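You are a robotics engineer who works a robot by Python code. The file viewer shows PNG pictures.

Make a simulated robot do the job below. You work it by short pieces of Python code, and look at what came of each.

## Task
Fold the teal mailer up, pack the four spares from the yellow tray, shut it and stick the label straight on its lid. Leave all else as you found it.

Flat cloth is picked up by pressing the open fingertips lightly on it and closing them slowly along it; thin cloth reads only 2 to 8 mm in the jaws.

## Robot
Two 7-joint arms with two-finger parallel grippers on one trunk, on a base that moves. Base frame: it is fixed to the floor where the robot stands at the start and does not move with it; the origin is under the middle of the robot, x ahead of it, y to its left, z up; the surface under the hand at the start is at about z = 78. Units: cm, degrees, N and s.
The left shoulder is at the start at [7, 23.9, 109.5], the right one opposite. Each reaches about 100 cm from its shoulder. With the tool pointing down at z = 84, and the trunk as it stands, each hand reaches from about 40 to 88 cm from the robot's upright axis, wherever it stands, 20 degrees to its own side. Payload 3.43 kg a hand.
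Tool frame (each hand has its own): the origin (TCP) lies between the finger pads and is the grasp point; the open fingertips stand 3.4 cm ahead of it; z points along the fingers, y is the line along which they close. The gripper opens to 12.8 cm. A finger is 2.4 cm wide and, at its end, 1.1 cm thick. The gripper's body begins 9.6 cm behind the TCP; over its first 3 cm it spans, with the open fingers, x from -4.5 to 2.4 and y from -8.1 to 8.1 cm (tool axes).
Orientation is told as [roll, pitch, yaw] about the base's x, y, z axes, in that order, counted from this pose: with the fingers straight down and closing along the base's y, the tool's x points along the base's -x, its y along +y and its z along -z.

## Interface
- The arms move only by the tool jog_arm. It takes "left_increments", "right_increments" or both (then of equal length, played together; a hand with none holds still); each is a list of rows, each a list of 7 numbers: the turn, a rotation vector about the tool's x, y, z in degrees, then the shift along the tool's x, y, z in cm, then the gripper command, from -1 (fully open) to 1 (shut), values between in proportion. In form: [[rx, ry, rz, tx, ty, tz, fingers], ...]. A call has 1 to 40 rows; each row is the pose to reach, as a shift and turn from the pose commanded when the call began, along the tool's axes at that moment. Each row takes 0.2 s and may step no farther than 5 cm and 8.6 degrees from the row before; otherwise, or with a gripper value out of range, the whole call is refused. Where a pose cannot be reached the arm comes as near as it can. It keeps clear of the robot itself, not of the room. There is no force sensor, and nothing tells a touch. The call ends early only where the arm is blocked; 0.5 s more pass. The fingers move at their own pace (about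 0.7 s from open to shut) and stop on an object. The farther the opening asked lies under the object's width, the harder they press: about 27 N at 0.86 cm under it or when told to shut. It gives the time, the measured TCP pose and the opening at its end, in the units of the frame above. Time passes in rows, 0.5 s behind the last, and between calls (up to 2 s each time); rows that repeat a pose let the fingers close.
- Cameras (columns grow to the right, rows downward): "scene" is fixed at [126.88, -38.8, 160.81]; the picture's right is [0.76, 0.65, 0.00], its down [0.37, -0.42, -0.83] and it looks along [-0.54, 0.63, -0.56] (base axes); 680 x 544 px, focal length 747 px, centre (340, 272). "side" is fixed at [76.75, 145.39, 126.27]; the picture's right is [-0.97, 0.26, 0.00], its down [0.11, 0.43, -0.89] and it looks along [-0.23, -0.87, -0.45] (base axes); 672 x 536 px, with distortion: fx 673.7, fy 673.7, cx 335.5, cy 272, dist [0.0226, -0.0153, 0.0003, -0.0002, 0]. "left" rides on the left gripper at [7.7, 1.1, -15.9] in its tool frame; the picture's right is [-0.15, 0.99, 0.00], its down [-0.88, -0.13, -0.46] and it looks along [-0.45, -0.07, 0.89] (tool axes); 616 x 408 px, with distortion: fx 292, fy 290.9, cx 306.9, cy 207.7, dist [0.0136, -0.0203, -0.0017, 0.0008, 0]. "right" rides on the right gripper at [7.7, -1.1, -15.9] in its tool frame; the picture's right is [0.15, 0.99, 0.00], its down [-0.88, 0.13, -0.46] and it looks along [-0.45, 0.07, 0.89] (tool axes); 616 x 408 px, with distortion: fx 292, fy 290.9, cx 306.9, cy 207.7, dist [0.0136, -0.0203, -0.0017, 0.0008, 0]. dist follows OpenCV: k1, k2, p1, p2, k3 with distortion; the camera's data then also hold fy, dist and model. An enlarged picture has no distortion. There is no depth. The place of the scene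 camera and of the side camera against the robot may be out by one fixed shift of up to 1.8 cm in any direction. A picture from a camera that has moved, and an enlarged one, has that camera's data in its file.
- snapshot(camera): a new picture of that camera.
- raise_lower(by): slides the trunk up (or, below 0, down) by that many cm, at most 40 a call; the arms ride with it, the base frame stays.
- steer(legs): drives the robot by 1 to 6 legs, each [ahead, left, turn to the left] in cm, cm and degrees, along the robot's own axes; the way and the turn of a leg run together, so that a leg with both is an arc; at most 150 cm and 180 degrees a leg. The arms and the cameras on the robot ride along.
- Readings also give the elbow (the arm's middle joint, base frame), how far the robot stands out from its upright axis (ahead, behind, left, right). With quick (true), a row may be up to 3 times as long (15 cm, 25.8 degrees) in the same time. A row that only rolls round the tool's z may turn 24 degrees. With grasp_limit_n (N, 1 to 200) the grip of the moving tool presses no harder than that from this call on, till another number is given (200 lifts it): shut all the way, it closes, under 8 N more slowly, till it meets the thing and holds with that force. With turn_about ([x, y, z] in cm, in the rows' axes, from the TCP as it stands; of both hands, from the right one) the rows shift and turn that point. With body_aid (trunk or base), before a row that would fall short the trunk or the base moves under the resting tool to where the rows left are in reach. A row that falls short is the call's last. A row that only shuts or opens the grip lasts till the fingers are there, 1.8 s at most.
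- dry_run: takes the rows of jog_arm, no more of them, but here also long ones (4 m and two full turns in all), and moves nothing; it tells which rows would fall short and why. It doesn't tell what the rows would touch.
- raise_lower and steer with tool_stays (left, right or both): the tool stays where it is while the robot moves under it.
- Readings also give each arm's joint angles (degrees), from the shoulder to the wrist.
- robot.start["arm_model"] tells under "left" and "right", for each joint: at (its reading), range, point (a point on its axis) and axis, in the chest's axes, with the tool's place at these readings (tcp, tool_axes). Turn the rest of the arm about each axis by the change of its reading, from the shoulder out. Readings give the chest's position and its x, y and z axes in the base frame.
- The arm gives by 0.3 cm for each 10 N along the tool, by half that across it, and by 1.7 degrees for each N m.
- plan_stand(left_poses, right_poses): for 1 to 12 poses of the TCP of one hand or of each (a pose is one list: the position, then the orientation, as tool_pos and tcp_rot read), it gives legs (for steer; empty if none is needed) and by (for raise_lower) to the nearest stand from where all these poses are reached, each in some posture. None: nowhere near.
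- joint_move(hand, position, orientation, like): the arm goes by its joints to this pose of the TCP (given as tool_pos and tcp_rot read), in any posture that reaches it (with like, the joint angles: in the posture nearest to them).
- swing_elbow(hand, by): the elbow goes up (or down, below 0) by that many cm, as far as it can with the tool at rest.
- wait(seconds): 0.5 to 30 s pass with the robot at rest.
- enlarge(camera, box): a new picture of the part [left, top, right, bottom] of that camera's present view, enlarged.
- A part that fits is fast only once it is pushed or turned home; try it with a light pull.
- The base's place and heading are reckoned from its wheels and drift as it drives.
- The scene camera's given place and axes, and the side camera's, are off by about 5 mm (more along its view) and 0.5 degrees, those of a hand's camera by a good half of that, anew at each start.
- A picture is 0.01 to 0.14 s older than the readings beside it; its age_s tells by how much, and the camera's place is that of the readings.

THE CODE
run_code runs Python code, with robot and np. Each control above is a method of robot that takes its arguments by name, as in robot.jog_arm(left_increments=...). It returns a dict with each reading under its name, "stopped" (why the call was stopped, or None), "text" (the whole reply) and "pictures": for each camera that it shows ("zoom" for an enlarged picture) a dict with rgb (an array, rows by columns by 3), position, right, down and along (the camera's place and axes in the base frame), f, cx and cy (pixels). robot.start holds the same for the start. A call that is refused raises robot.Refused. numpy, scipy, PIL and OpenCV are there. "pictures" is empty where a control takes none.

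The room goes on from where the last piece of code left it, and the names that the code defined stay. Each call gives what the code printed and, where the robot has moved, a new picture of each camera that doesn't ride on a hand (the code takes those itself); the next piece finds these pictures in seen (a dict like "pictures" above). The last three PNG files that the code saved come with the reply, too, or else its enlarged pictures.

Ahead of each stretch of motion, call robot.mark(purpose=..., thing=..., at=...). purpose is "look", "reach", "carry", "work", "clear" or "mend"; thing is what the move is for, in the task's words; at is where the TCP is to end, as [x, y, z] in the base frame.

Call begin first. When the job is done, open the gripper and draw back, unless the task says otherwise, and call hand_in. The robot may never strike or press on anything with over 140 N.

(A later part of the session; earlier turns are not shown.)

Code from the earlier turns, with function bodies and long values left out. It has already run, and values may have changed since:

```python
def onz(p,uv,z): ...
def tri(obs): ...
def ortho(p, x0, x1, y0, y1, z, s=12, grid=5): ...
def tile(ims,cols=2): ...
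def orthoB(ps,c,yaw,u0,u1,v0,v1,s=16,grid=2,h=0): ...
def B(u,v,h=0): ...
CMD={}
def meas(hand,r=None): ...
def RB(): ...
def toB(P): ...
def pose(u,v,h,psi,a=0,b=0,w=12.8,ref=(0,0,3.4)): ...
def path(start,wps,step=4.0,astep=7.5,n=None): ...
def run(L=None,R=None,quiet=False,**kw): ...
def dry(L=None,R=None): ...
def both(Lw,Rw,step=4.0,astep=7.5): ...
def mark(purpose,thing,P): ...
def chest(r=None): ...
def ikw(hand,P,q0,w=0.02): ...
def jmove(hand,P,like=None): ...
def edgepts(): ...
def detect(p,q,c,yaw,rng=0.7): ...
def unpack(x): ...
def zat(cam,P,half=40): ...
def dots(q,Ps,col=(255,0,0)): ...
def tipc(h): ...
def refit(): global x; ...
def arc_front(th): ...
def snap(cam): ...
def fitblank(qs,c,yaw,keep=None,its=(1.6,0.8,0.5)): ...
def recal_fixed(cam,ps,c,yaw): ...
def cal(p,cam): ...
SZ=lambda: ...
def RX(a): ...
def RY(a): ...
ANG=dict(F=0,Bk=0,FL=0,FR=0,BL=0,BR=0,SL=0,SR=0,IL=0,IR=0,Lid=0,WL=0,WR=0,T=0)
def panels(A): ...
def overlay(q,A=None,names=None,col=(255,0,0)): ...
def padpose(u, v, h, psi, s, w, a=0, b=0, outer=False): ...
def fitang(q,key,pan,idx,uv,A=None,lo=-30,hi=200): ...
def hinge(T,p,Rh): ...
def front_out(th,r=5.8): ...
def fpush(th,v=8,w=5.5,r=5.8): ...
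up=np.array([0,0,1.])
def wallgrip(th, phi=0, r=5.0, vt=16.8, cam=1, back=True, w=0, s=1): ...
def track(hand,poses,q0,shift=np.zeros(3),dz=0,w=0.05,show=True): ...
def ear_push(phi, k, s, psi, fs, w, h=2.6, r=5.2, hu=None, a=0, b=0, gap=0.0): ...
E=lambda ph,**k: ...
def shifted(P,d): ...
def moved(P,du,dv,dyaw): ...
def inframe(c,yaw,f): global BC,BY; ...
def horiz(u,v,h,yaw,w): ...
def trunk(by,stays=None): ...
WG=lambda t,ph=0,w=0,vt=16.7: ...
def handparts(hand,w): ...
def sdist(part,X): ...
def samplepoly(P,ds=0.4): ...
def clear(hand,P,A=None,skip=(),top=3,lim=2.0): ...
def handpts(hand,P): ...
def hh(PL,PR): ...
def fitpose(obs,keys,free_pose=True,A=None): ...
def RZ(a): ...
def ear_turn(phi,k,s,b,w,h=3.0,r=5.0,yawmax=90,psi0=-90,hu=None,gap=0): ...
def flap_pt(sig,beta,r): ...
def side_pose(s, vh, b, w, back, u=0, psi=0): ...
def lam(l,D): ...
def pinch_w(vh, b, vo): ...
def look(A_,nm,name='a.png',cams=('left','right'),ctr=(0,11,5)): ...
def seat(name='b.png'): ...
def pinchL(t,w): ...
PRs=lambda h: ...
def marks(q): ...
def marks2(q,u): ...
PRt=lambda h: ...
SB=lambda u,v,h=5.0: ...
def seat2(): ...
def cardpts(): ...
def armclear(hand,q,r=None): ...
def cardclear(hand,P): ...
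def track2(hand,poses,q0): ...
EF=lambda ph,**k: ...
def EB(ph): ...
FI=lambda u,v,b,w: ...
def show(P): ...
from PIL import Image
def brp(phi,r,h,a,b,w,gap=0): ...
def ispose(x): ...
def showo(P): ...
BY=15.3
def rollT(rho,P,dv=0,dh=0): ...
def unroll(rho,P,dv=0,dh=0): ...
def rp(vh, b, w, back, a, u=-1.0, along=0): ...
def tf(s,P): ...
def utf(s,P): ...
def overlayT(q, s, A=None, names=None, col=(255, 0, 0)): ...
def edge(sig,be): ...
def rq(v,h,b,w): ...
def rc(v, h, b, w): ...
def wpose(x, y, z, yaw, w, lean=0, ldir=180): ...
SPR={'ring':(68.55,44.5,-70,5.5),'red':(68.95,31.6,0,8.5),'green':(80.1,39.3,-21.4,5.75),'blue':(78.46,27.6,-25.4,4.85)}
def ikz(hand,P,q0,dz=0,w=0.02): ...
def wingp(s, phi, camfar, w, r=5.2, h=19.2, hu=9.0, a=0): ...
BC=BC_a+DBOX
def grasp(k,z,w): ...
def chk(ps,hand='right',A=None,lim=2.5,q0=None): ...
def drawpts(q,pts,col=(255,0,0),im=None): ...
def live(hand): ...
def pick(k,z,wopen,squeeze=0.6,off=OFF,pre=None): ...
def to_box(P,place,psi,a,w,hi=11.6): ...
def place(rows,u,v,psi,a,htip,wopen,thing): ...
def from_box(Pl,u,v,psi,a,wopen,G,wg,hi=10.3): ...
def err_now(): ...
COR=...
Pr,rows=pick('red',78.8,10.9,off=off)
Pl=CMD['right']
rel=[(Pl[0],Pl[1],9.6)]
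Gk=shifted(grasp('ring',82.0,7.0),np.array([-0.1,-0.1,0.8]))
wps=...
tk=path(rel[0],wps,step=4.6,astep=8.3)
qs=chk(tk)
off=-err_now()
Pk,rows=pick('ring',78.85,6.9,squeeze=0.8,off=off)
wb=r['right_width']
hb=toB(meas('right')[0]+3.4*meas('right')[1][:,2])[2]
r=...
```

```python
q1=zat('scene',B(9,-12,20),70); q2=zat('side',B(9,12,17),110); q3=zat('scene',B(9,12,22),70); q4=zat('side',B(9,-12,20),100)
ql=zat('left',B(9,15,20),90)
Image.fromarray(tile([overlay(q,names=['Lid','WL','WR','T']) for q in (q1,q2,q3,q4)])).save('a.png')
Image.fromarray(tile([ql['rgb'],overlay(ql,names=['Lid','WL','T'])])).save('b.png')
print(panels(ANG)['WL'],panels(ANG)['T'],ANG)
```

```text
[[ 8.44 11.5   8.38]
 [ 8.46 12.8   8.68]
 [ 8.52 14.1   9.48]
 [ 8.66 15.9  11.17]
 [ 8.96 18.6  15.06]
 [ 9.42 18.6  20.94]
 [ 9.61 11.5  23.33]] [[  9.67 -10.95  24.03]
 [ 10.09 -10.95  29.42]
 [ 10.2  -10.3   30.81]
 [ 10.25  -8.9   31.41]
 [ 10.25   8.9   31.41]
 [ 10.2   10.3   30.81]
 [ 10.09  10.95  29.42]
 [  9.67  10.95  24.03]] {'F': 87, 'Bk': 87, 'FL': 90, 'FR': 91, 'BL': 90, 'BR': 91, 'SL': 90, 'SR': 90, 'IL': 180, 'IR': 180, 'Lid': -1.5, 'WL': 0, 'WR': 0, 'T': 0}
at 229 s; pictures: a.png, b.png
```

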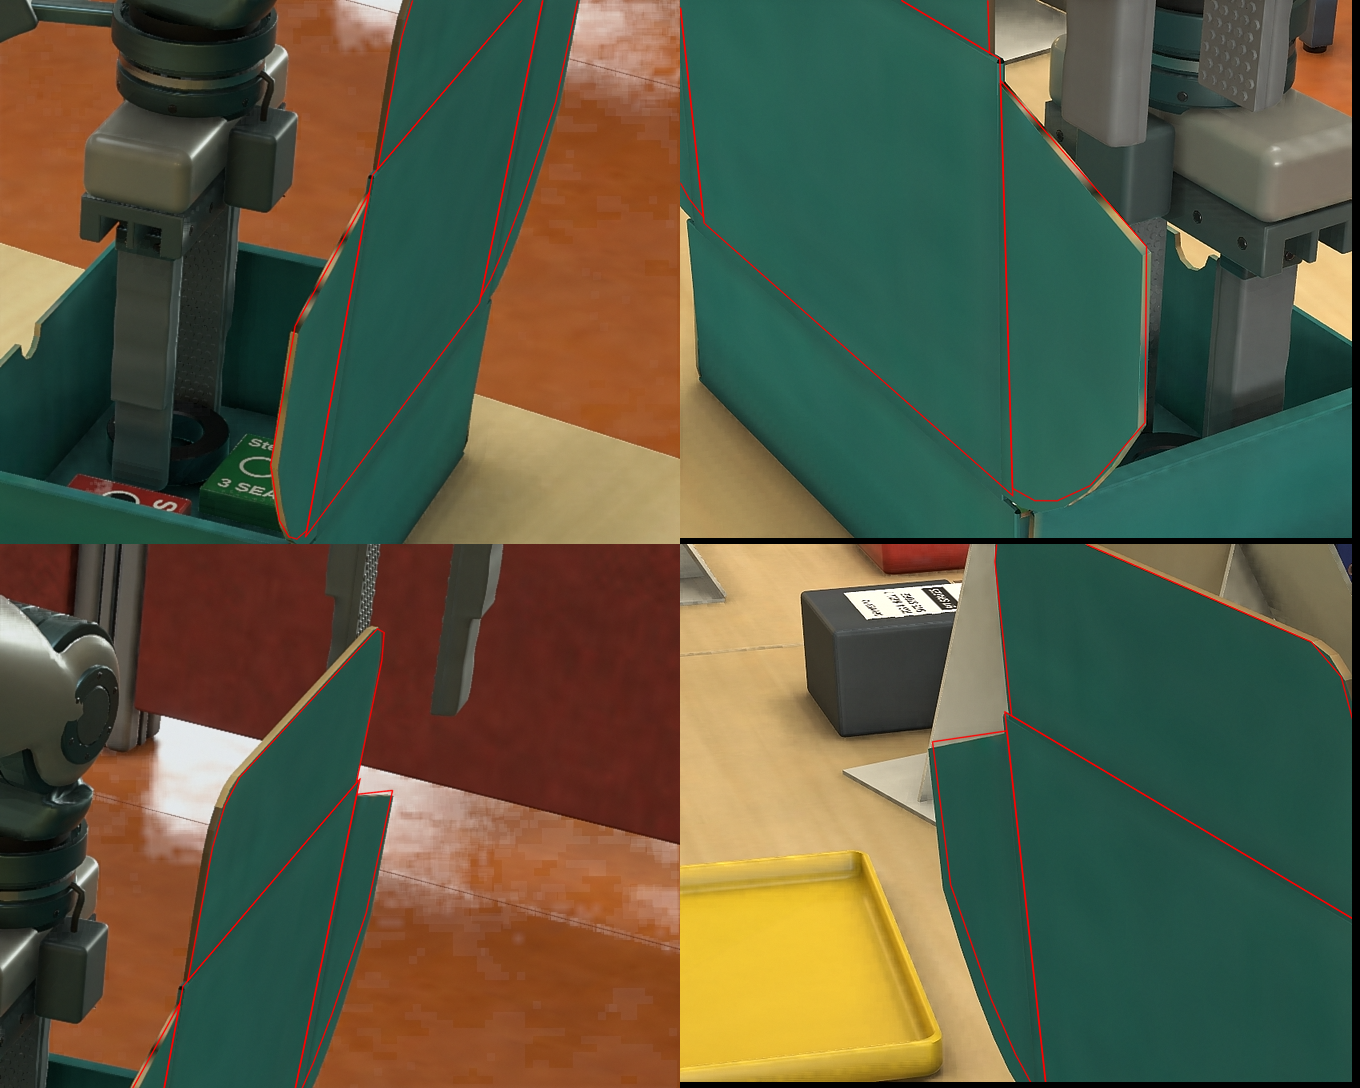

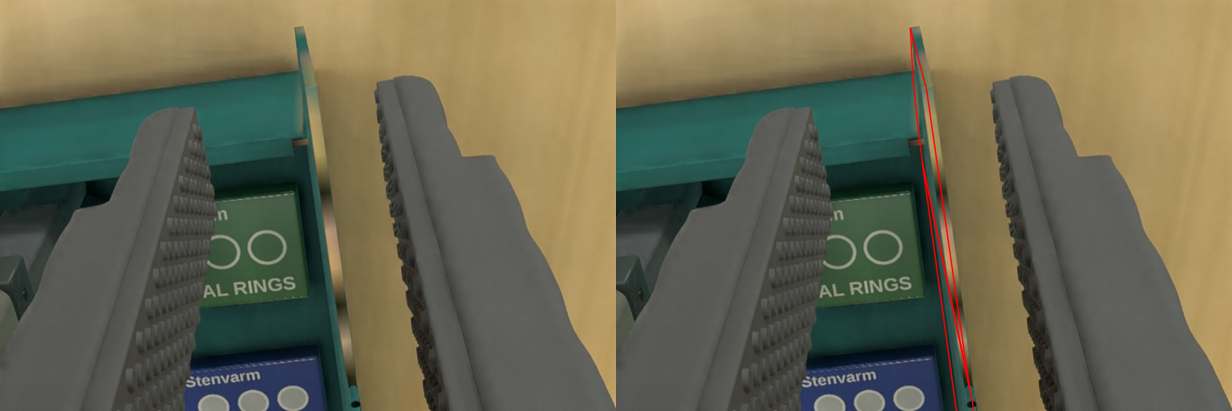

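```python
def lidT(P,tau,hu=8.58,hh_=8.08):
    # P is given for an upright lid hinged at u=8.3; tilt it forward by tau and move the hinge to hu
    piv=B(8.3,0,hh_); M=RB()@RY(-tau)@RB().T
    return (piv+M@(P[0]-piv)+RB()@np.array([hu-8.3,0,0]),M@P[1],P[2])
def wingP(s,phi,w,tau,hu,h=19.3,r=5.2):
    return lidT(wingp(s,phi,s==1,w,r=r,h=h,hu=8.3),tau,hu)
print(show(wingP(1,0,3,-4.5,8.58)),show(wingP(-1,0,3,-4.5,8.58)))
Pl=CMD['right']; rel=[(Pl[0],Pl[1],6.7)]
Rw0=wingP(-1,0,3.2,-4.5,8.58,h=24.3); Lw0=shifted(wingP(1,0,3.2,-4.5,8.58,h=24.3),-(meas('left')[0]-CMD['left'][0]))
tw=path(rel[0],[pose(-3.7,5.4,5.5,-3,0,0,6.7),pose(-3,2,11.5,-20,0,0,6),pose(-1.5,-9,20,-55,0,0,4.5),pose(2,-16.5,25.3,-80,2,0,3.2),Rw0],step=4.4,astep=8.3)
qs=chk(tw,lim=3)
Lw=[CMD['left']]*(len(tw)-3)+path(CMD['left'],[Lw0],n=4)
print(hh(Lw0,Rw0))
if all(not clear('right',P,lim=1.2,skip=('base',)) for P in tw):
    mark('reach','wings of the mailer lid',Rw0); r=run(L=Lw,R=rel+tw)
    ql=zat('left',B(9,15,20),90); qr=zat('right',B(9,-15,20),110)
    Image.fromarray(tile([overlay(ql,names=['Lid','WL','T']),overlay(qr,names=['Lid','WR','T']),zat('scene',B(0,0,3),60)['rgb'],snap('right')['rgb']])).save('b.png')
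```

```text
(array([ 9.5, 16.7, 19.3]), array([-0.08,  0.  , -1.  ]), array([ 1.  ,  0.  , -0.08]), 3) (array([  9.5, -16.7,  19.3]), array([-0.08,  0.  , -1.  ]), array([ 1.  , -0.  , -0.08]), 3)
0 [-3.7  5.4  4.8] [45.5 82.7 83.1] 6.7 [(1.92, 'fin+', 'IL')] hh 7.7 card 35.4 21.4
1 [-3.4  4.1  7.8] [46.1 81.6 86.1] 6.4 [] hh 7.6 card 34.2 22.4
2 [-3.1  2.6 10.5] [46.8 80.1 88.9] 6.1 [] hh 8.8 card 33.0 23.3
3 [-2.8  0.4 12.7] [47.7 78.2 91.1] 5.8 [] hh 10.6 card 31.2 24.1
4 [-2.4 -2.  14.6] [48.7 75.9 93. ] 5.4 [] hh 11.4 card 28.9 24.8
5 [-2.1 -4.5 16.5] [49.6 73.6 94.9] 5.1 [] hh 12.9 card 26.9 25.5
6 [-1.8 -6.9 18.4] [50.6 71.3 96.8] 4.8 [] hh 14.7 card 25.1 26.3
7 [-1.3 -9.4 20.3] [51.7 69.1 98.6] 4.4 [] hh 17.1 card 23.8 27.2
8 [ -0.2 -11.7  21.9] [ 53.4  67.1 100.3] 4.0 [] hh 18.8 card 23.3 28.1
9 [  0.9 -14.1  23.6] [ 55.   65.2 101.9] 3.6 [] hh 19.7 card 23.1 29.0
10 [  1.9 -16.4  25.2] [ 56.7  63.2 103.6] 3.2 [] hh 20.6 card 23.3 30.1
11 [  5.8 -16.6  24.8] [ 60.5  64.  103.1] 3.2 [(2.66, 'tip+', 'WR')] hh 19.9 card 25.8 29.9
12 [  9.9 -16.7  24.2] [ 64.4  65.  102.6] 3.2 [(2.59, 'tip-', 'WR')] hh 20.0 card 28.8 29.2
[  92.   15. -101.   67.  -81.   84.  -46.]
17.9
left tip [ 9.82 16.03 24.42] err [0.09 0.08 0.05] rot err [-0.2 -0.1  0.4] w 3.24 q [76, 36, -71, 86, 81, -101, -35] elb [-11.  41.  47.]
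right tip [  9.89 -17.09  23.6 ] err [ 0.05 -0.44 -0.65] rot err [ 0.8  0.1 -0.1] w 3.22 q [91, 16, -100, 68, -81, 84, -46] elb [-15. -38.  56.]
t 232.9 stopped None chest [-5.91, 63.4, 133.49]
at 233 s; pictures: scene, side, b.png
```

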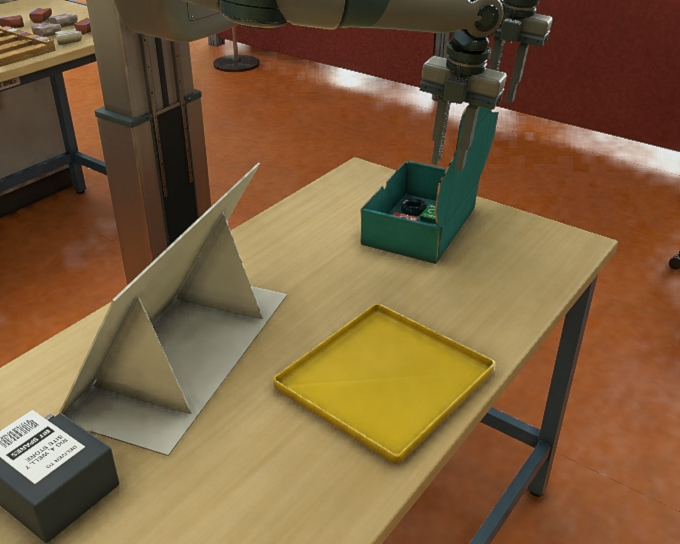

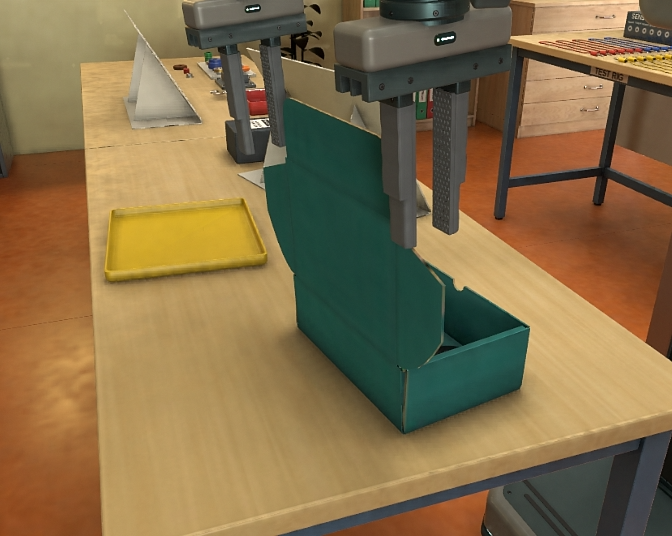

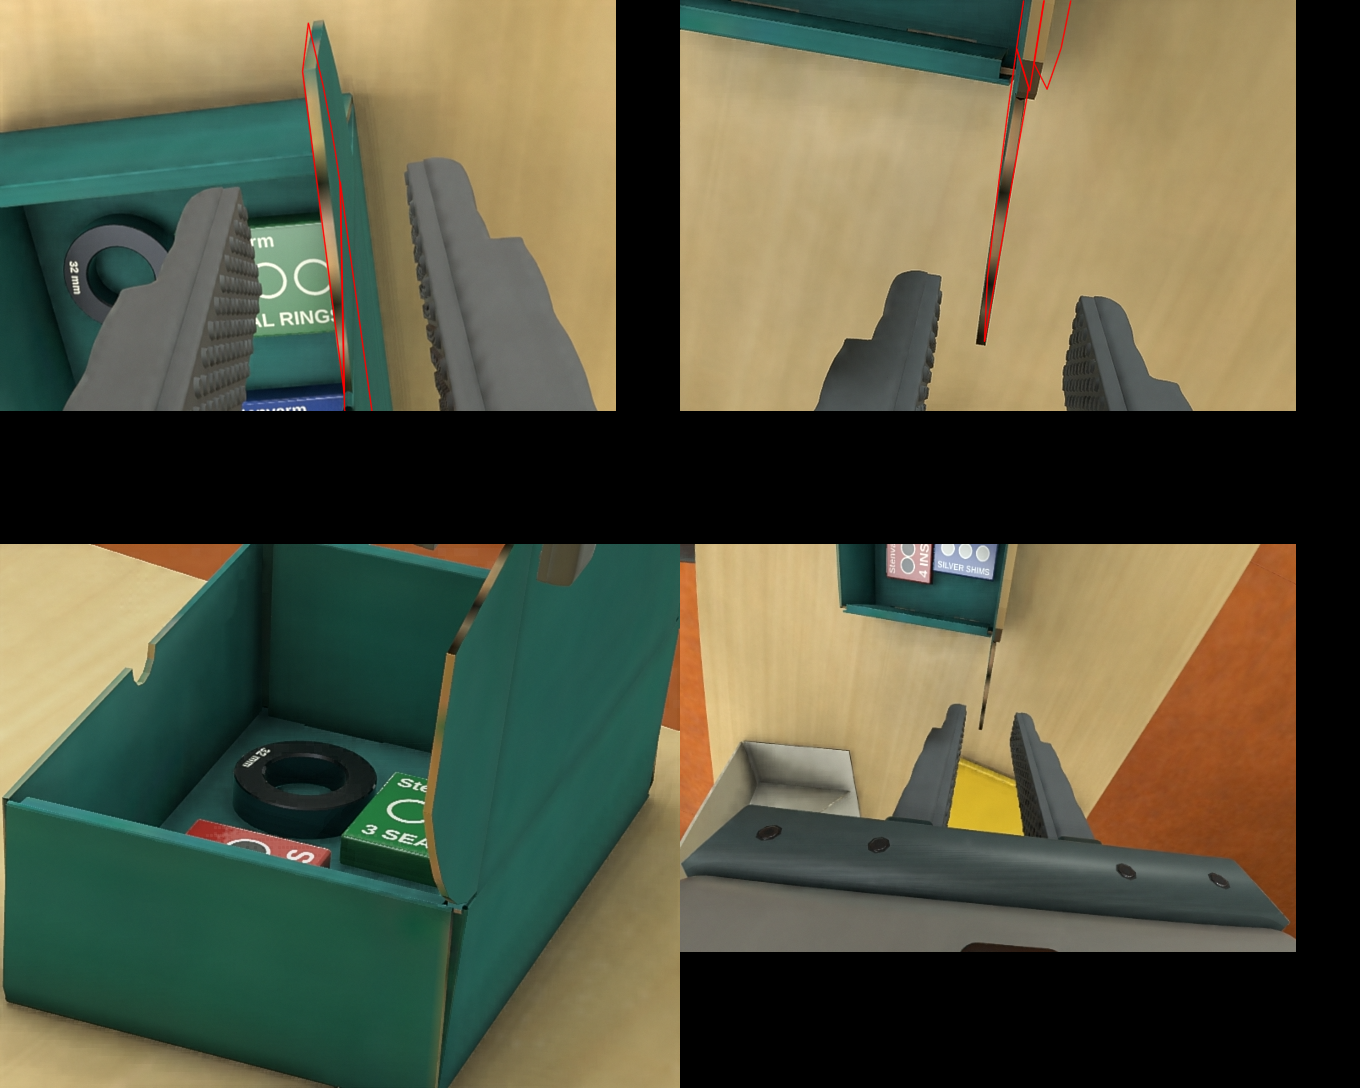

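```python
eR=RB()@np.array([0.0,-0.25,-0.6]); eL=np.zeros(3)
Lg=wingP(1,0,2.6,-4.5,8.58); Rg=shifted(wingP(-1,0,2.6,-4.5,8.58),-eR)
Lq=path(CMD['left'],[Lg],n=3); Rq=path(CMD['right'],[Rg],n=3)
mark('reach','wings of the mailer lid',Rg)
r=run(L=Lq+[(Lg[0],Lg[1],0)],R=Rq+[(Rg[0],Rg[1],0)],grasp_limit_n=18)
ql=zat('left',B(9,15,20),90); qr=zat('right',B(9,-15,20),110); q2=zat('side',B(9,12,22),120); q1=zat('scene',B(9,-12,24),80)
Image.fromarray(tile([overlay(ql,names=['Lid','WL','T']),overlay(qr,names=['Lid','WR','T']),overlay(q2,names=['Lid','WL','T']),overlay(q1,names=['Lid','WR','T'])])).save('b.png')
```

```text
left tip [ 9.65 16.83 19.35] err [0.19 0.15 0.09] rot err [-0.3 -0.   0.3] w 0.2 q [72, 37, -72, 85, 78, -97, -37] elb [-12.  42.  45.]
right tip [  9.55 -16.8   19.29] err [ 0.1  -0.4  -0.57] rot err [0.9 0.1 0. ] w 0.2 q [89, 16, -104, 68, -82, 79, -46] elb [-15. -38.  54.]
t 235.9 stopped None chest [-5.94, 63.39, 133.52]
at 236 s; pictures: scene, side, b.png
```

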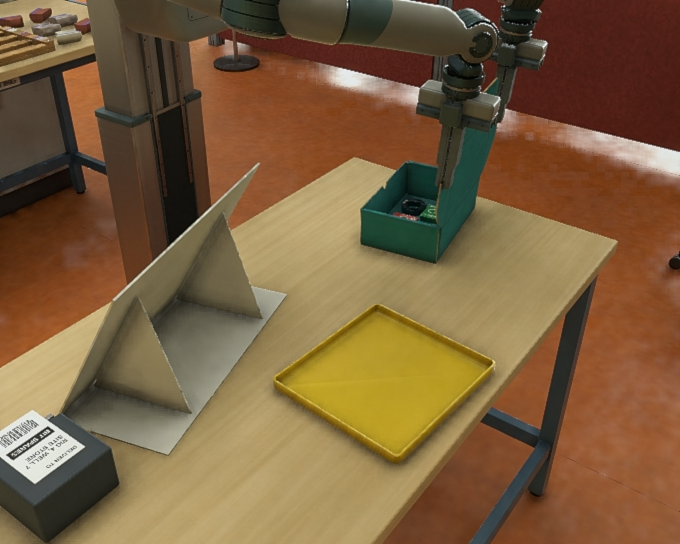

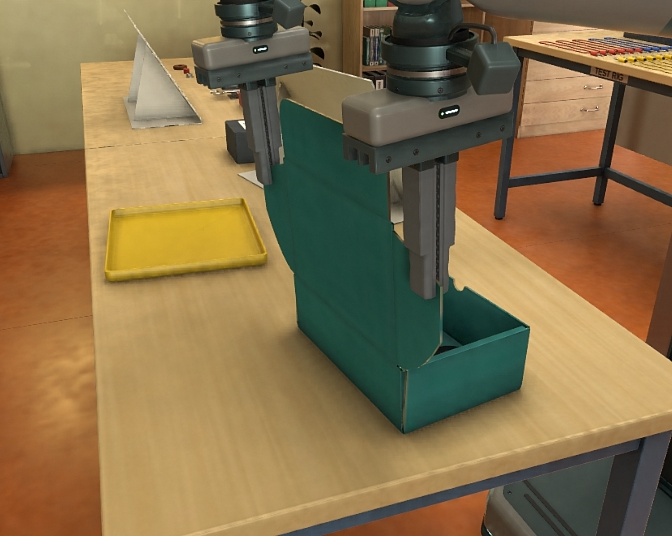

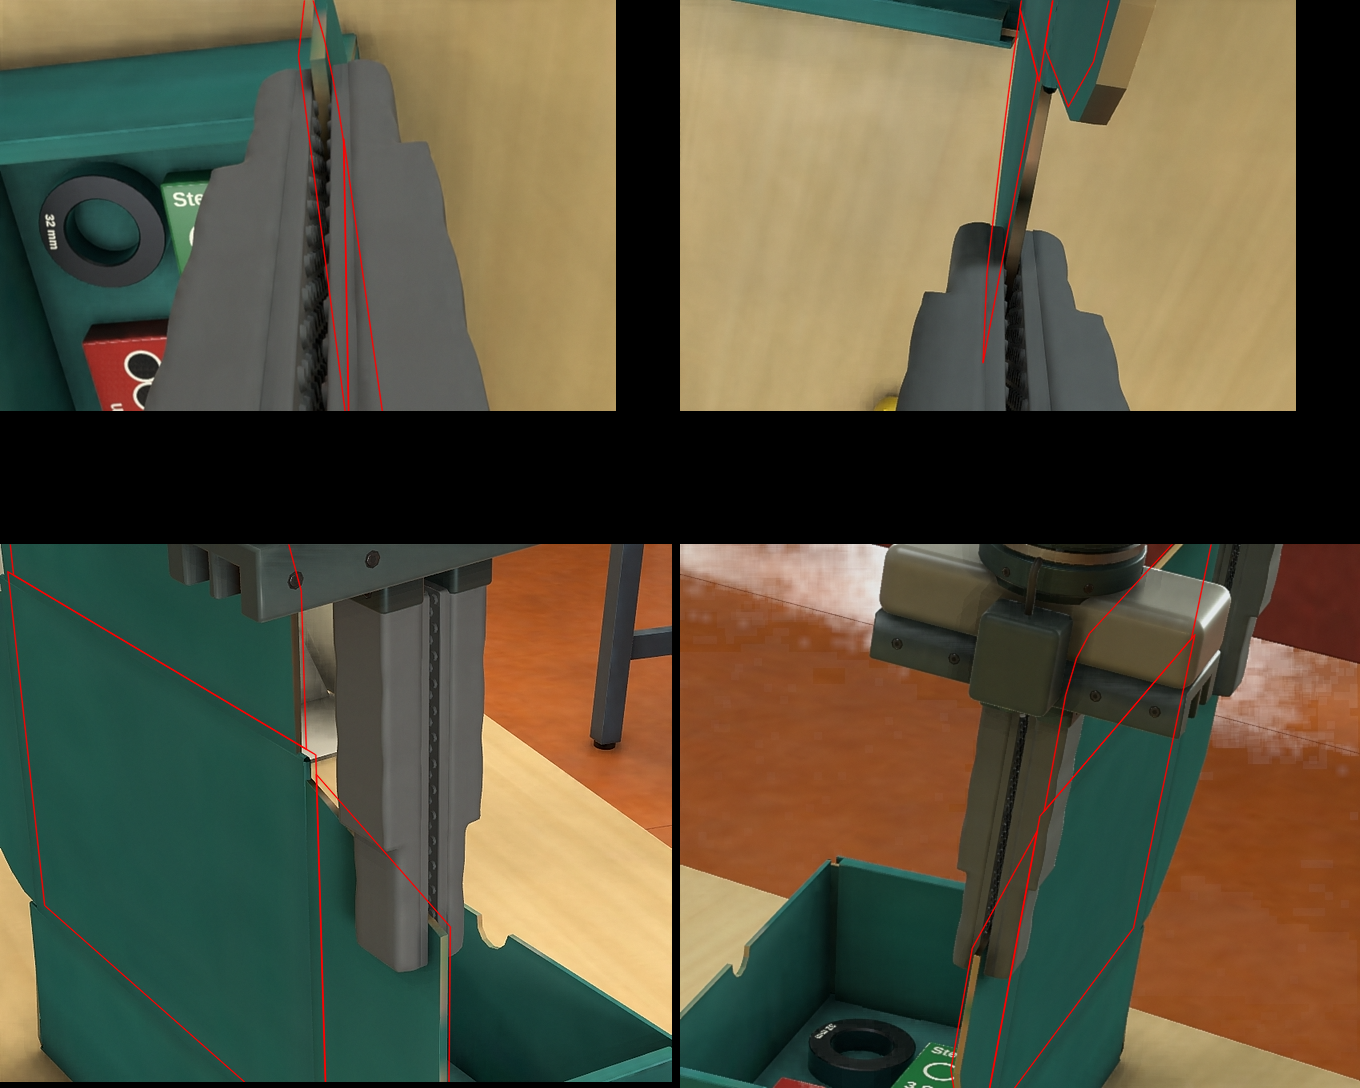

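```python
eL=meas('left')[0]-CMD['left'][0]; eR=meas('right')[0]-CMD['right'][0]
def wingF(s,phi,w=0):
    f=min(1,phi/60); tau=-4.5+4.0*f; hu=8.68-0.28*f
    P=wingp(s,0,s==1,w,r=5.25,h=19.3,hu=8.3)
    piv=B(8.22,s*11.5,0); M=RB()@RZ(s*phi)@RB().T
    P=(piv+M@(P[0]-piv),M@P[1],w)
    return lidT(P,tau,hu)
dL=CMD['left'][0]-wingF(1,0)[0]; dR=CMD['right'][0]-wingF(-1,0)[0]; print(dL@RB(),dR@RB())
phis=np.linspace(0,146,19)[1:]
WLr=[shifted(wingF(1,p),dL) for p in phis]; WRr=[shifted(wingF(-1,p),dR) for p in phis]
for p,a,b in zip(phis,WLr,WRr):
    f=min(1,p/60); A=dict(ANG,Bk=87+2*f,Lid=-1.5+2*f,WL=p,WR=p)
    print(round(p),clear('left',a,A,skip=('WL',),top=1,lim=1.5),clear('right',shifted(b,eR),A,skip=('WR',),top=1,lim=1.5),hh(a,b))
d=dry(L=WLr,R=WRr)
```

```text
[-0.1  -0.05  0.  ] [-0.1  0.3  0.6]
8 [] [] 17.8
16 [] [] 17.3
24 [] [] 17.0
32 [] [] 16.8
41 [] [] 16.6
49 [] [] 15.4
57 [] [] 13.5
65 [] [] 11.8
73 [] [] 10.3
81 [] [] 9.1
89 [] [] 8.1
97 [(1.44, 'bump', 'T')] [] 6.2
105 [(1.08, 'body', 'T')] [(1.04, 'body', 'T')] 4.5
114 [(0.82, 'body', 'T')] [(0.85, 'body', 'T')] 3.1
122 [(0.82, 'body', 'T')] [(0.85, 'body', 'T')] 2.2
130 [(0.82, 'body', 'T')] [(0.85, 'body', 'T')] 1.6
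138 [(0.82, 'body', 'T')] [(0.85, 'body', 'T')] 1.5
146 [(0.74, 'blk-', 'T')] [(0.63, 'blk-', 'T')] 1.8
every row is in reach
at 236 s; pictures: scene, side
```

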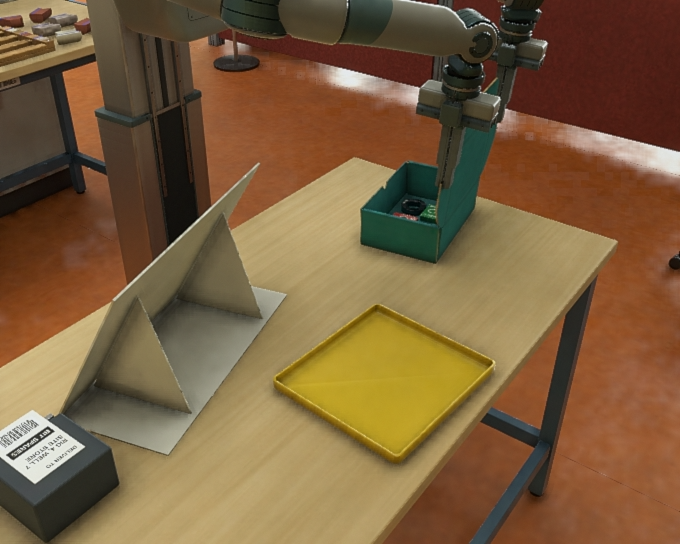

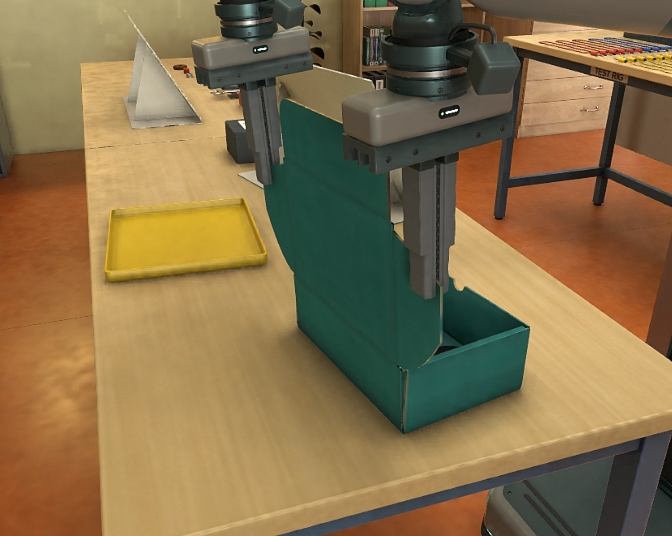

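```python
mark('work','wings of the mailer lid',WRr[-1])
r=run(L=WLr,R=WRr)
ANG.update(Bk=89,Lid=0.5,WL=146,WR=146)
ql=snap('left'); qr=snap('right'); q2=zat('side',B(5,5,22),170); q1=zat('scene',B(5,-5,20),110)
Image.fromarray(tile([overlay(ql,names=['WL','WR']),overlay(qr,names=['WL','WR']),overlay(q2),overlay(q1)])).save('b.png')
```

```text
left tip [ 5.47  7.27 19.53] err [0.17 0.13 0.2 ] rot err [ 0.    0.22 -0.2 ] w 0.46 q [67, 29, -68, 94, 71, -101, 123] elb [-11.  36.  42.]
right tip [ 5.42 -7.49 19.63] err [ 0.16 -0.63 -0.3 ] rot err [0.54 0.84 0.61] w 0.4 q [92, 10, -107, 79, -83, 74, 115] elb [-13. -34.  56.]
t 240.4 stopped None chest [-6.01, 63.29, 133.59]
at 240 s; pictures: scene, side, b.png
```

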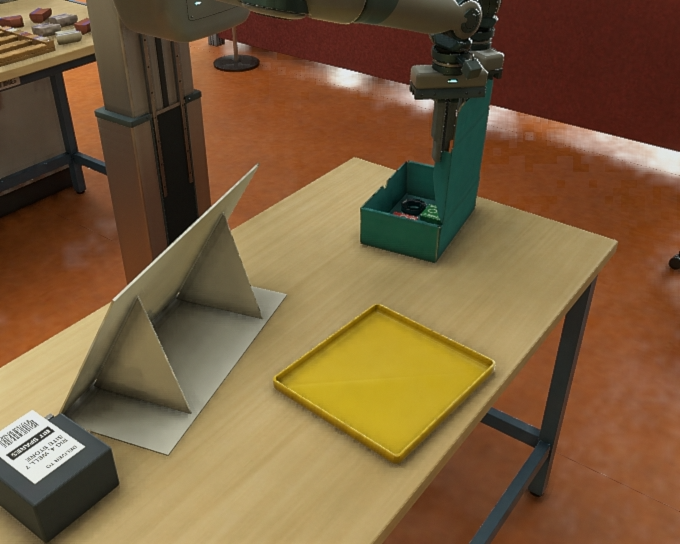

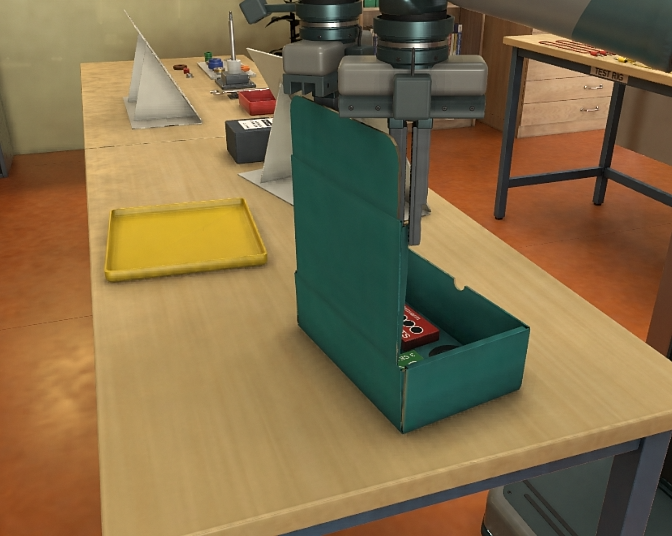

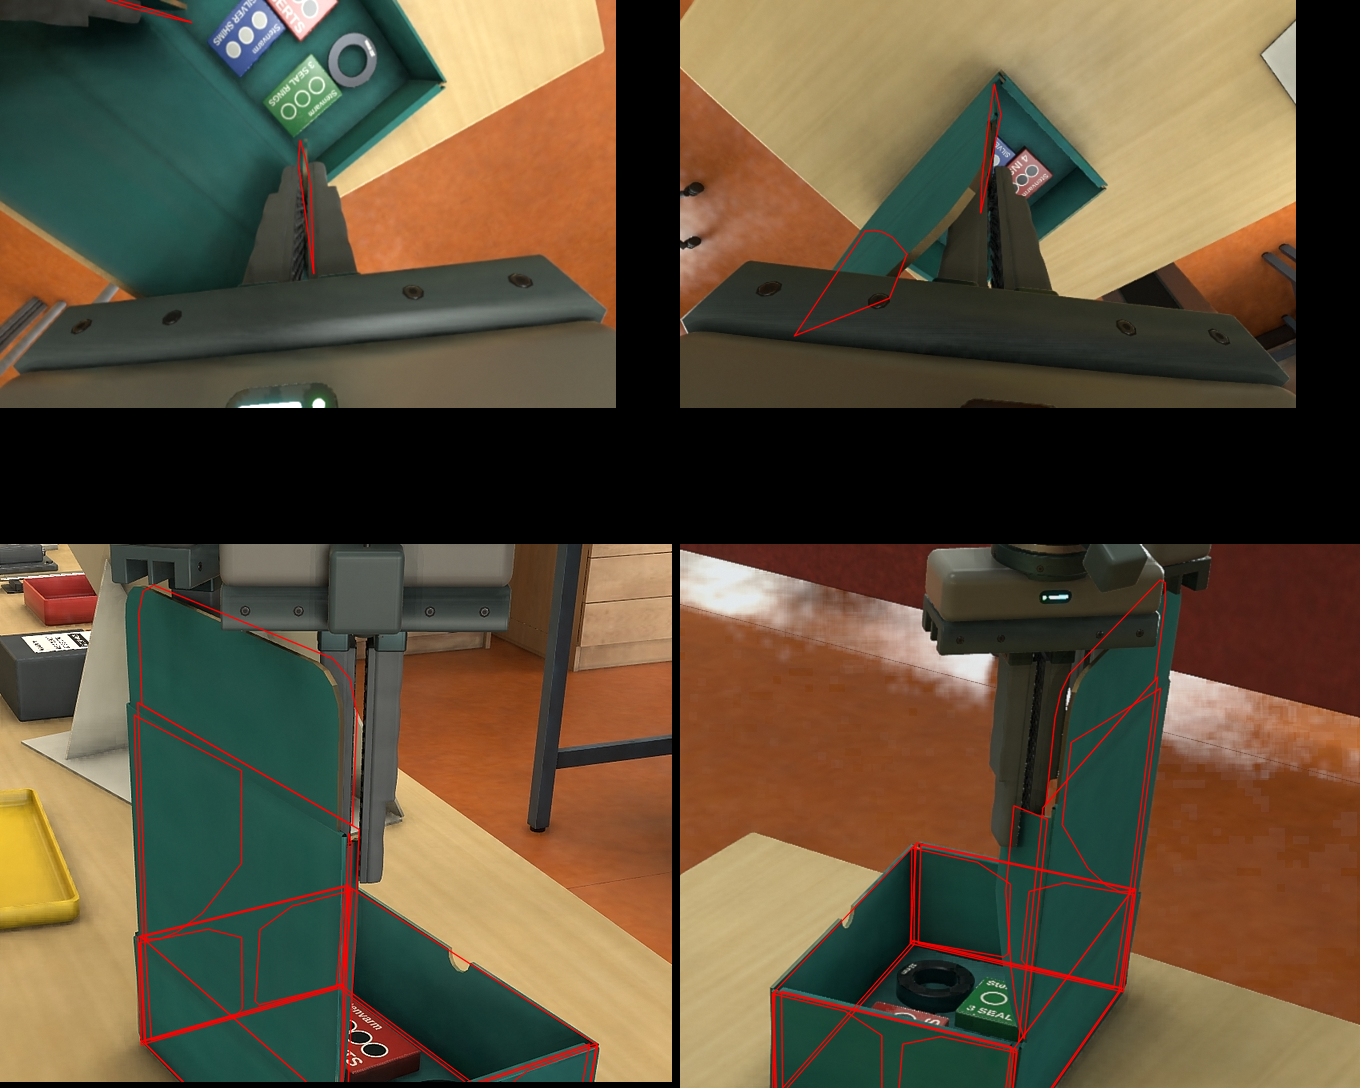

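```python
r=run(L=[CMD['left']],R=[CMD['right']],grasp_limit_n=200)
ql=zat('left',B(6,8,21),60); qr=zat('right',B(7,-9,22),70); q1=zat('scene',B(5,-8,14),50)
Image.fromarray(tile([ql['rgb'],qr['rgb'],overlay(q1,names=['WR','Lid']),overlay(zat('left',B(5,-8,17),70),names=['WR','Lid'])])).save('b.png')
```

```text
left tip [ 5.51  7.28 19.53] err [0.22 0.14 0.2 ] rot err [ 0.09  0.53 -0.5 ] w 0.42 q [68, 29, -68, 94, 72, -102, 122] elb [-11.  36.  41.]
right tip [ 5.61 -7.49 19.73] err [ 0.35 -0.63 -0.2 ] rot err [0.57 0.98 1.11] w 0.35 q [92, 10, -107, 79, -83, 74, 115] elb [-13. -34.  56.]
t 241.0 stopped None chest [-5.98, 63.29, 133.59]
at 241 s; pictures: scene, side, b.png
```

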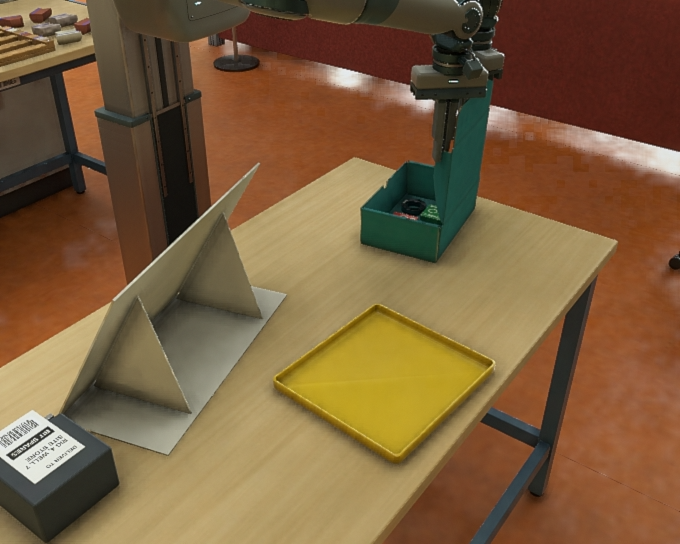

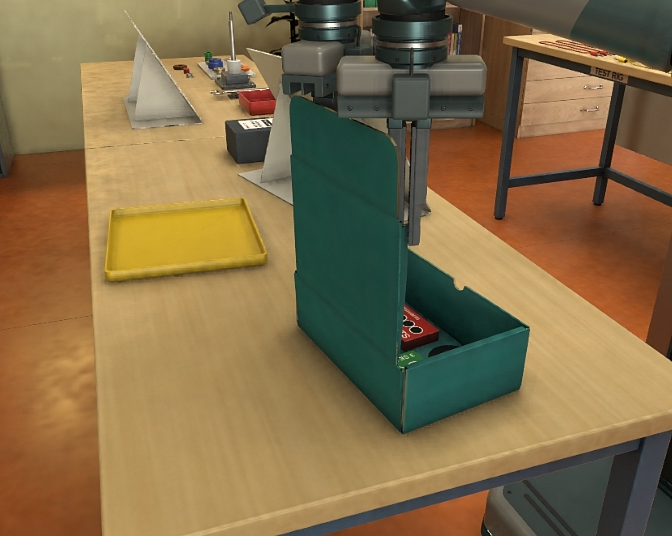

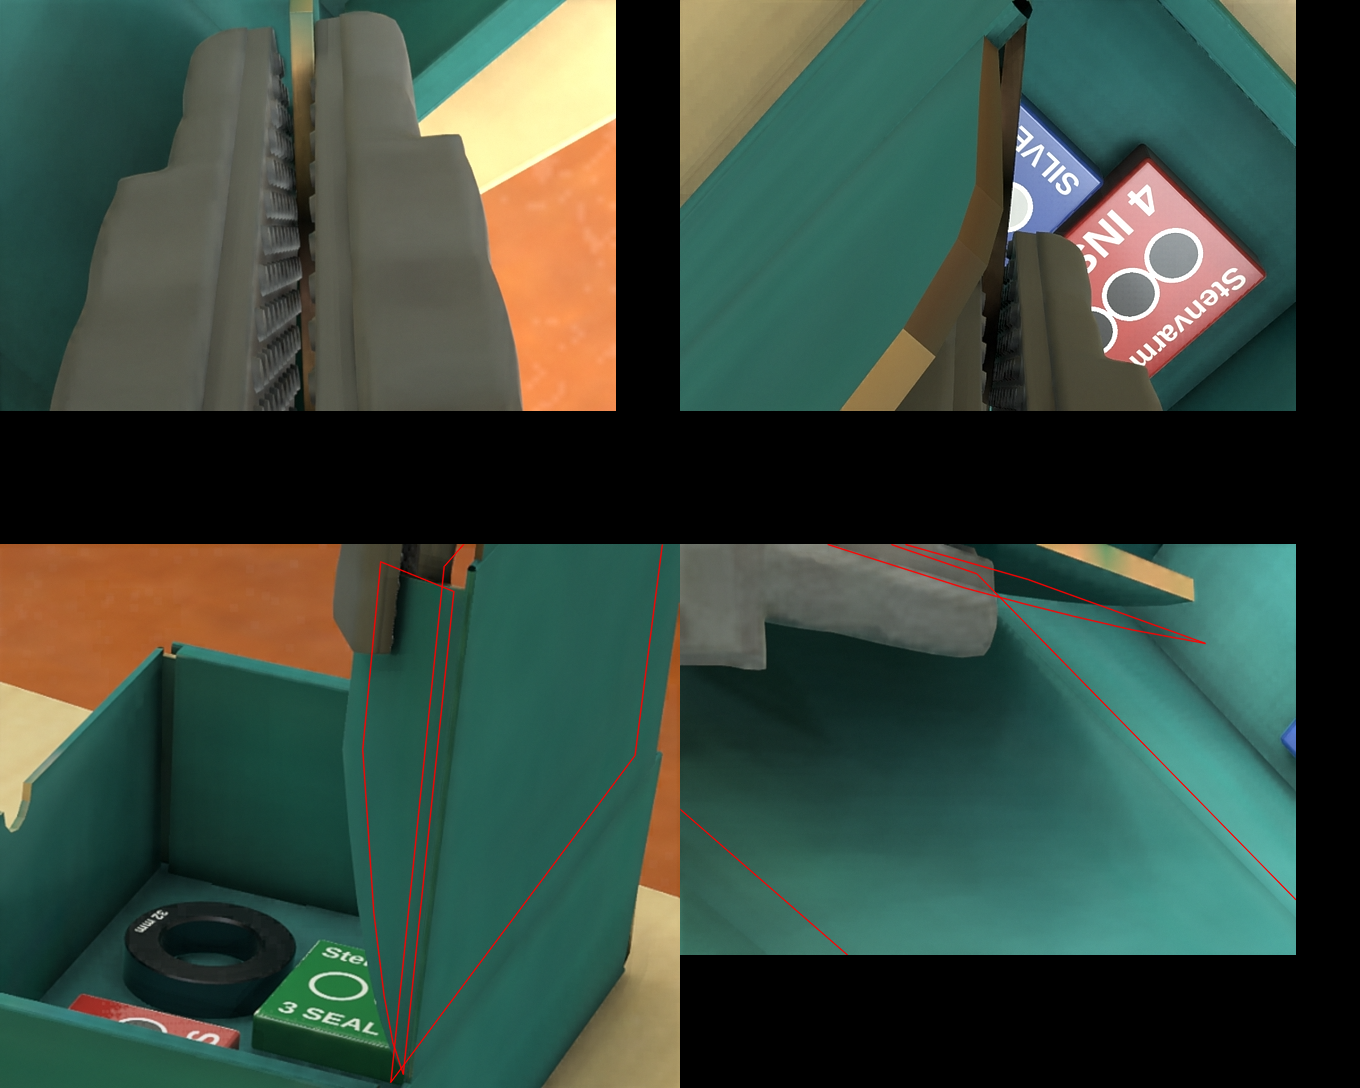

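```python
q6=zat('left',B(5,-8,17),70)
y=fitpose([(q1,'WR',4,(343,204)),(q1,'WR',6,(463,46)),(q6,'WR',5,(513,56))],['Lid','WR'],free_pose=False)
q2=zat('side',B(8,11,22),60); q7=zat('side',B(8,11,12),60)
A=dict(ANG,Lid=y[3],WR=y[4],WL=y[4])
Image.fromarray(tile([overlay(q2,A,names=['WL','Lid','T']),overlay(q7,A,names=['WL','Lid','SL']),overlay(q1,A,names=['WR','Lid']),overlay(zat('left',B(6,8,18),90),A,names=['WL','Lid'])])).save('b.png')
```

```text
[ -0.01   0.03   0.     4.26 149.25] [ 0.52  0.14 -1.23 -0.16 -1.81 -0.53]
at 241 s; pictures: b.png
```

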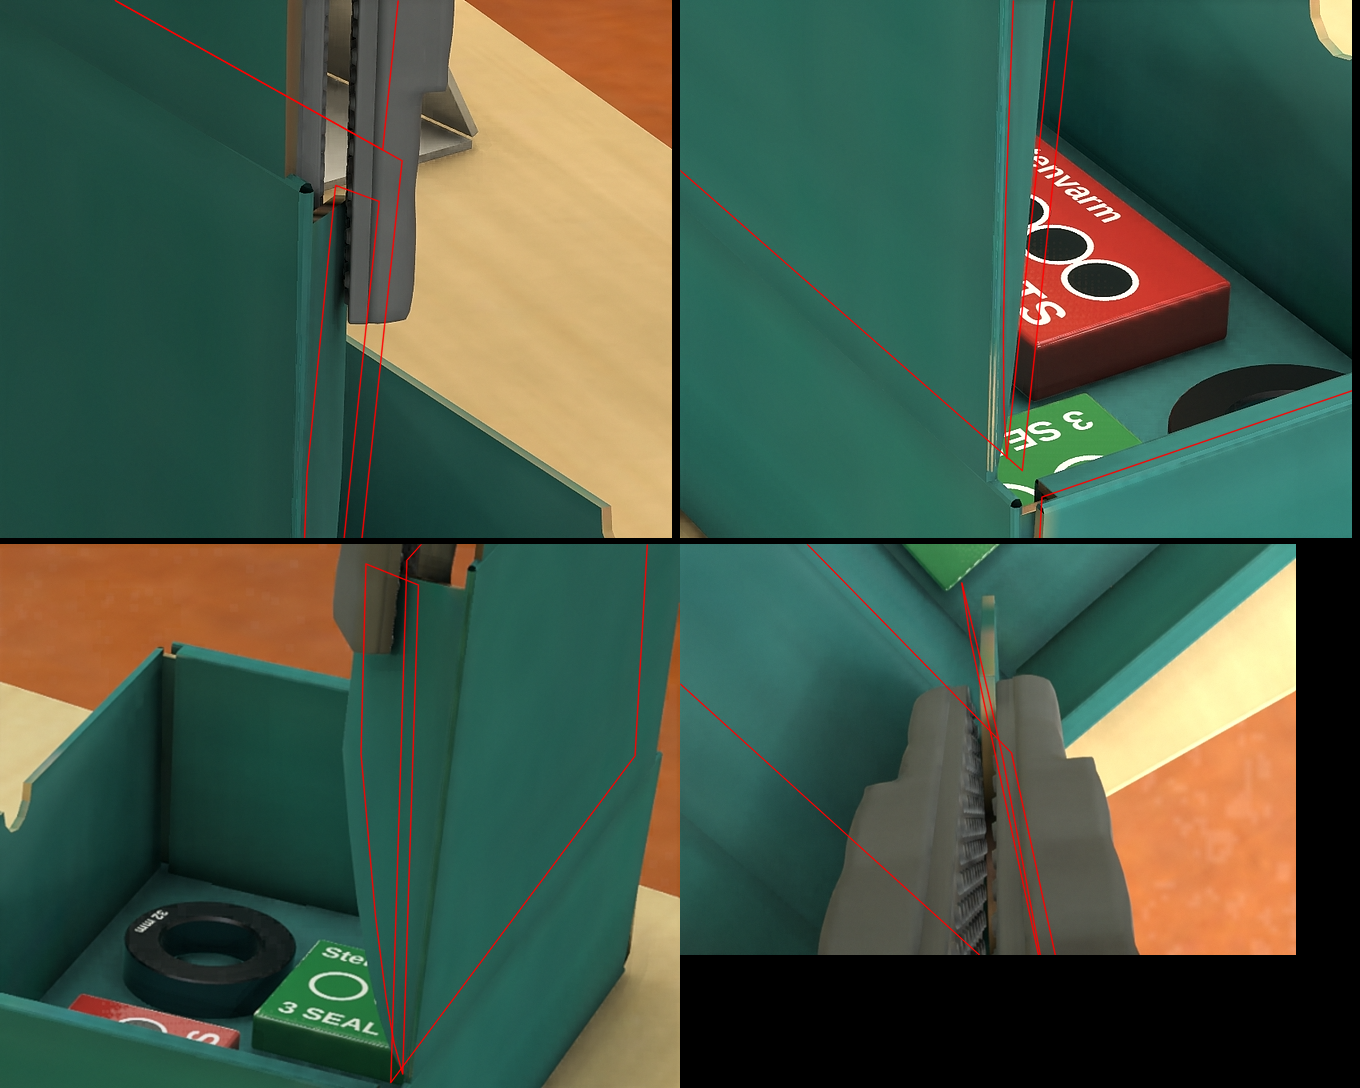

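```python
X,e=tri([(q1,np.array((343.,204))),(q6,np.array((513.,48)))]); print(toB(X),e)
for hh0 in (15.1,21.0):
    print(hh0,toB(onz(q6,np.array((513.,46)),78.35+hh0)))
q8=zat('left',B(6,8,18),90)
for hh0 in (15.1,21.0): print('L',hh0,toB(onz(q8,np.array((988.-680,598-544)),78.35+hh0)))
print('hinge top R',toB(onz(q1,np.array((472.,570-544)),78.35+24.0)),'L',toB(onz(q2,np.array((306.,188)),78.35+24.0)), 'bottom L',toB(onz(q7,np.array((992.-680,480)),78.35+8.2)))
qr=zat('right',B(7,-9,22),70); print('R cam hinge',toB(onz(qr,np.array((1020.-680,10)),78.35+24.0)))
```

```text
[ 4.1  -6.01 15.27] [0.01, 0.01]
15.1 [ 4.1  -6.08 15.1 ]
21.0 [ 3.23 -4.14 21.  ]
L 15.1 [ 4.17  5.98 15.1 ]
L 21.0 [ 3.28  4.93 21.  ]
hinge top R [  8.97 -11.22  24.  ] L [ 9.19 11.63 24.  ] bottom L [ 8.88 11.65  8.2 ]
R cam hinge [  8.88 -11.33  24.  ]
at 241 s; pictures: 642_zoom.png, 644_zoom.png
```

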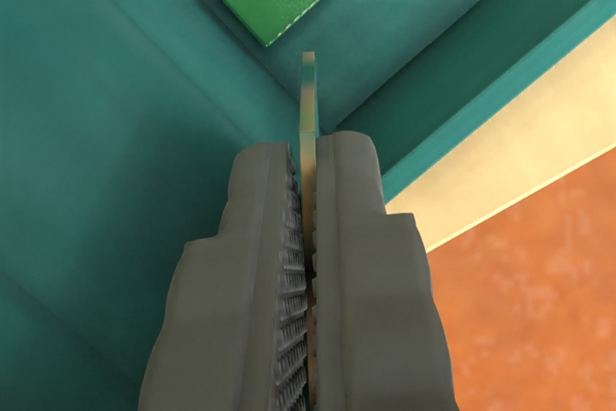

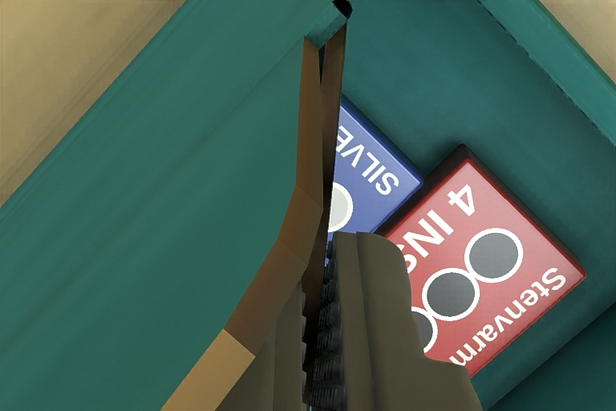

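```python
def spin(P,s,d):
    piv=B(8.8,s*11.45,0); M=RB()@RZ(s*d)@RB().T; return (piv+M@(P[0]-piv),M@P[1],P[2])
La,Ra=spin(CMD['left'],1,7),spin(CMD['right'],-1,7)
print(hh(La,Ra))
back=np.linspace(146,95.5,8)
dL2=dL+RB()@np.array([0.05,0,-0.05]); dR2=dR+RB()@np.array([0.1,0,-0.2])
Lr=[La,La]+[shifted(wingF(1,p),dL2) for p in back]; Rr=[Ra,Ra]+[shifted(wingF(-1,p),dR2) for p in back]
Lr+=[(Lr[-1][0],Lr[-1][1],2.4)]; Rr+=[(Rr[-1][0],Rr[-1][1],2.4)]
mark('work','wings of the mailer lid',Rr[-1])
r=run(L=Lr,R=Rr)
ANG.update(WL=95,WR=95,Lid=0)
ql=zat('left',B(4,11,18),100); qr=zat('right',B(5,-11,20),110); q2=zat('side',B(5,5,20),170); q1=zat('scene',B(5,-5,20),110)
Image.fromarray(tile([overlay(ql,names=['WL','IL']),overlay(qr,names=['WR','IR']),overlay(q2),overlay(q1)])).save('b.png')
```

```text
1.0
left tip [ 3.31 11.01 19.29] err [ 0.17 -0.02 -0.01] rot err [-0.04 -0.1   0.2 ] w 2.42 q [69, 36, -73, 101, 74, -97, 75] elb [-12.  41.  43.]
right tip [  3.33 -11.02  19.33] err [ 0.15 -0.3  -0.42] rot err [0.96 0.11 0.19] w 2.39 q [91, 17, -106, 87, -87, 74, 68] elb [-15. -39.  56.]
t 243.7 stopped None chest [-5.99, 63.31, 133.63]
at 244 s; pictures: scene, side, b.png
```

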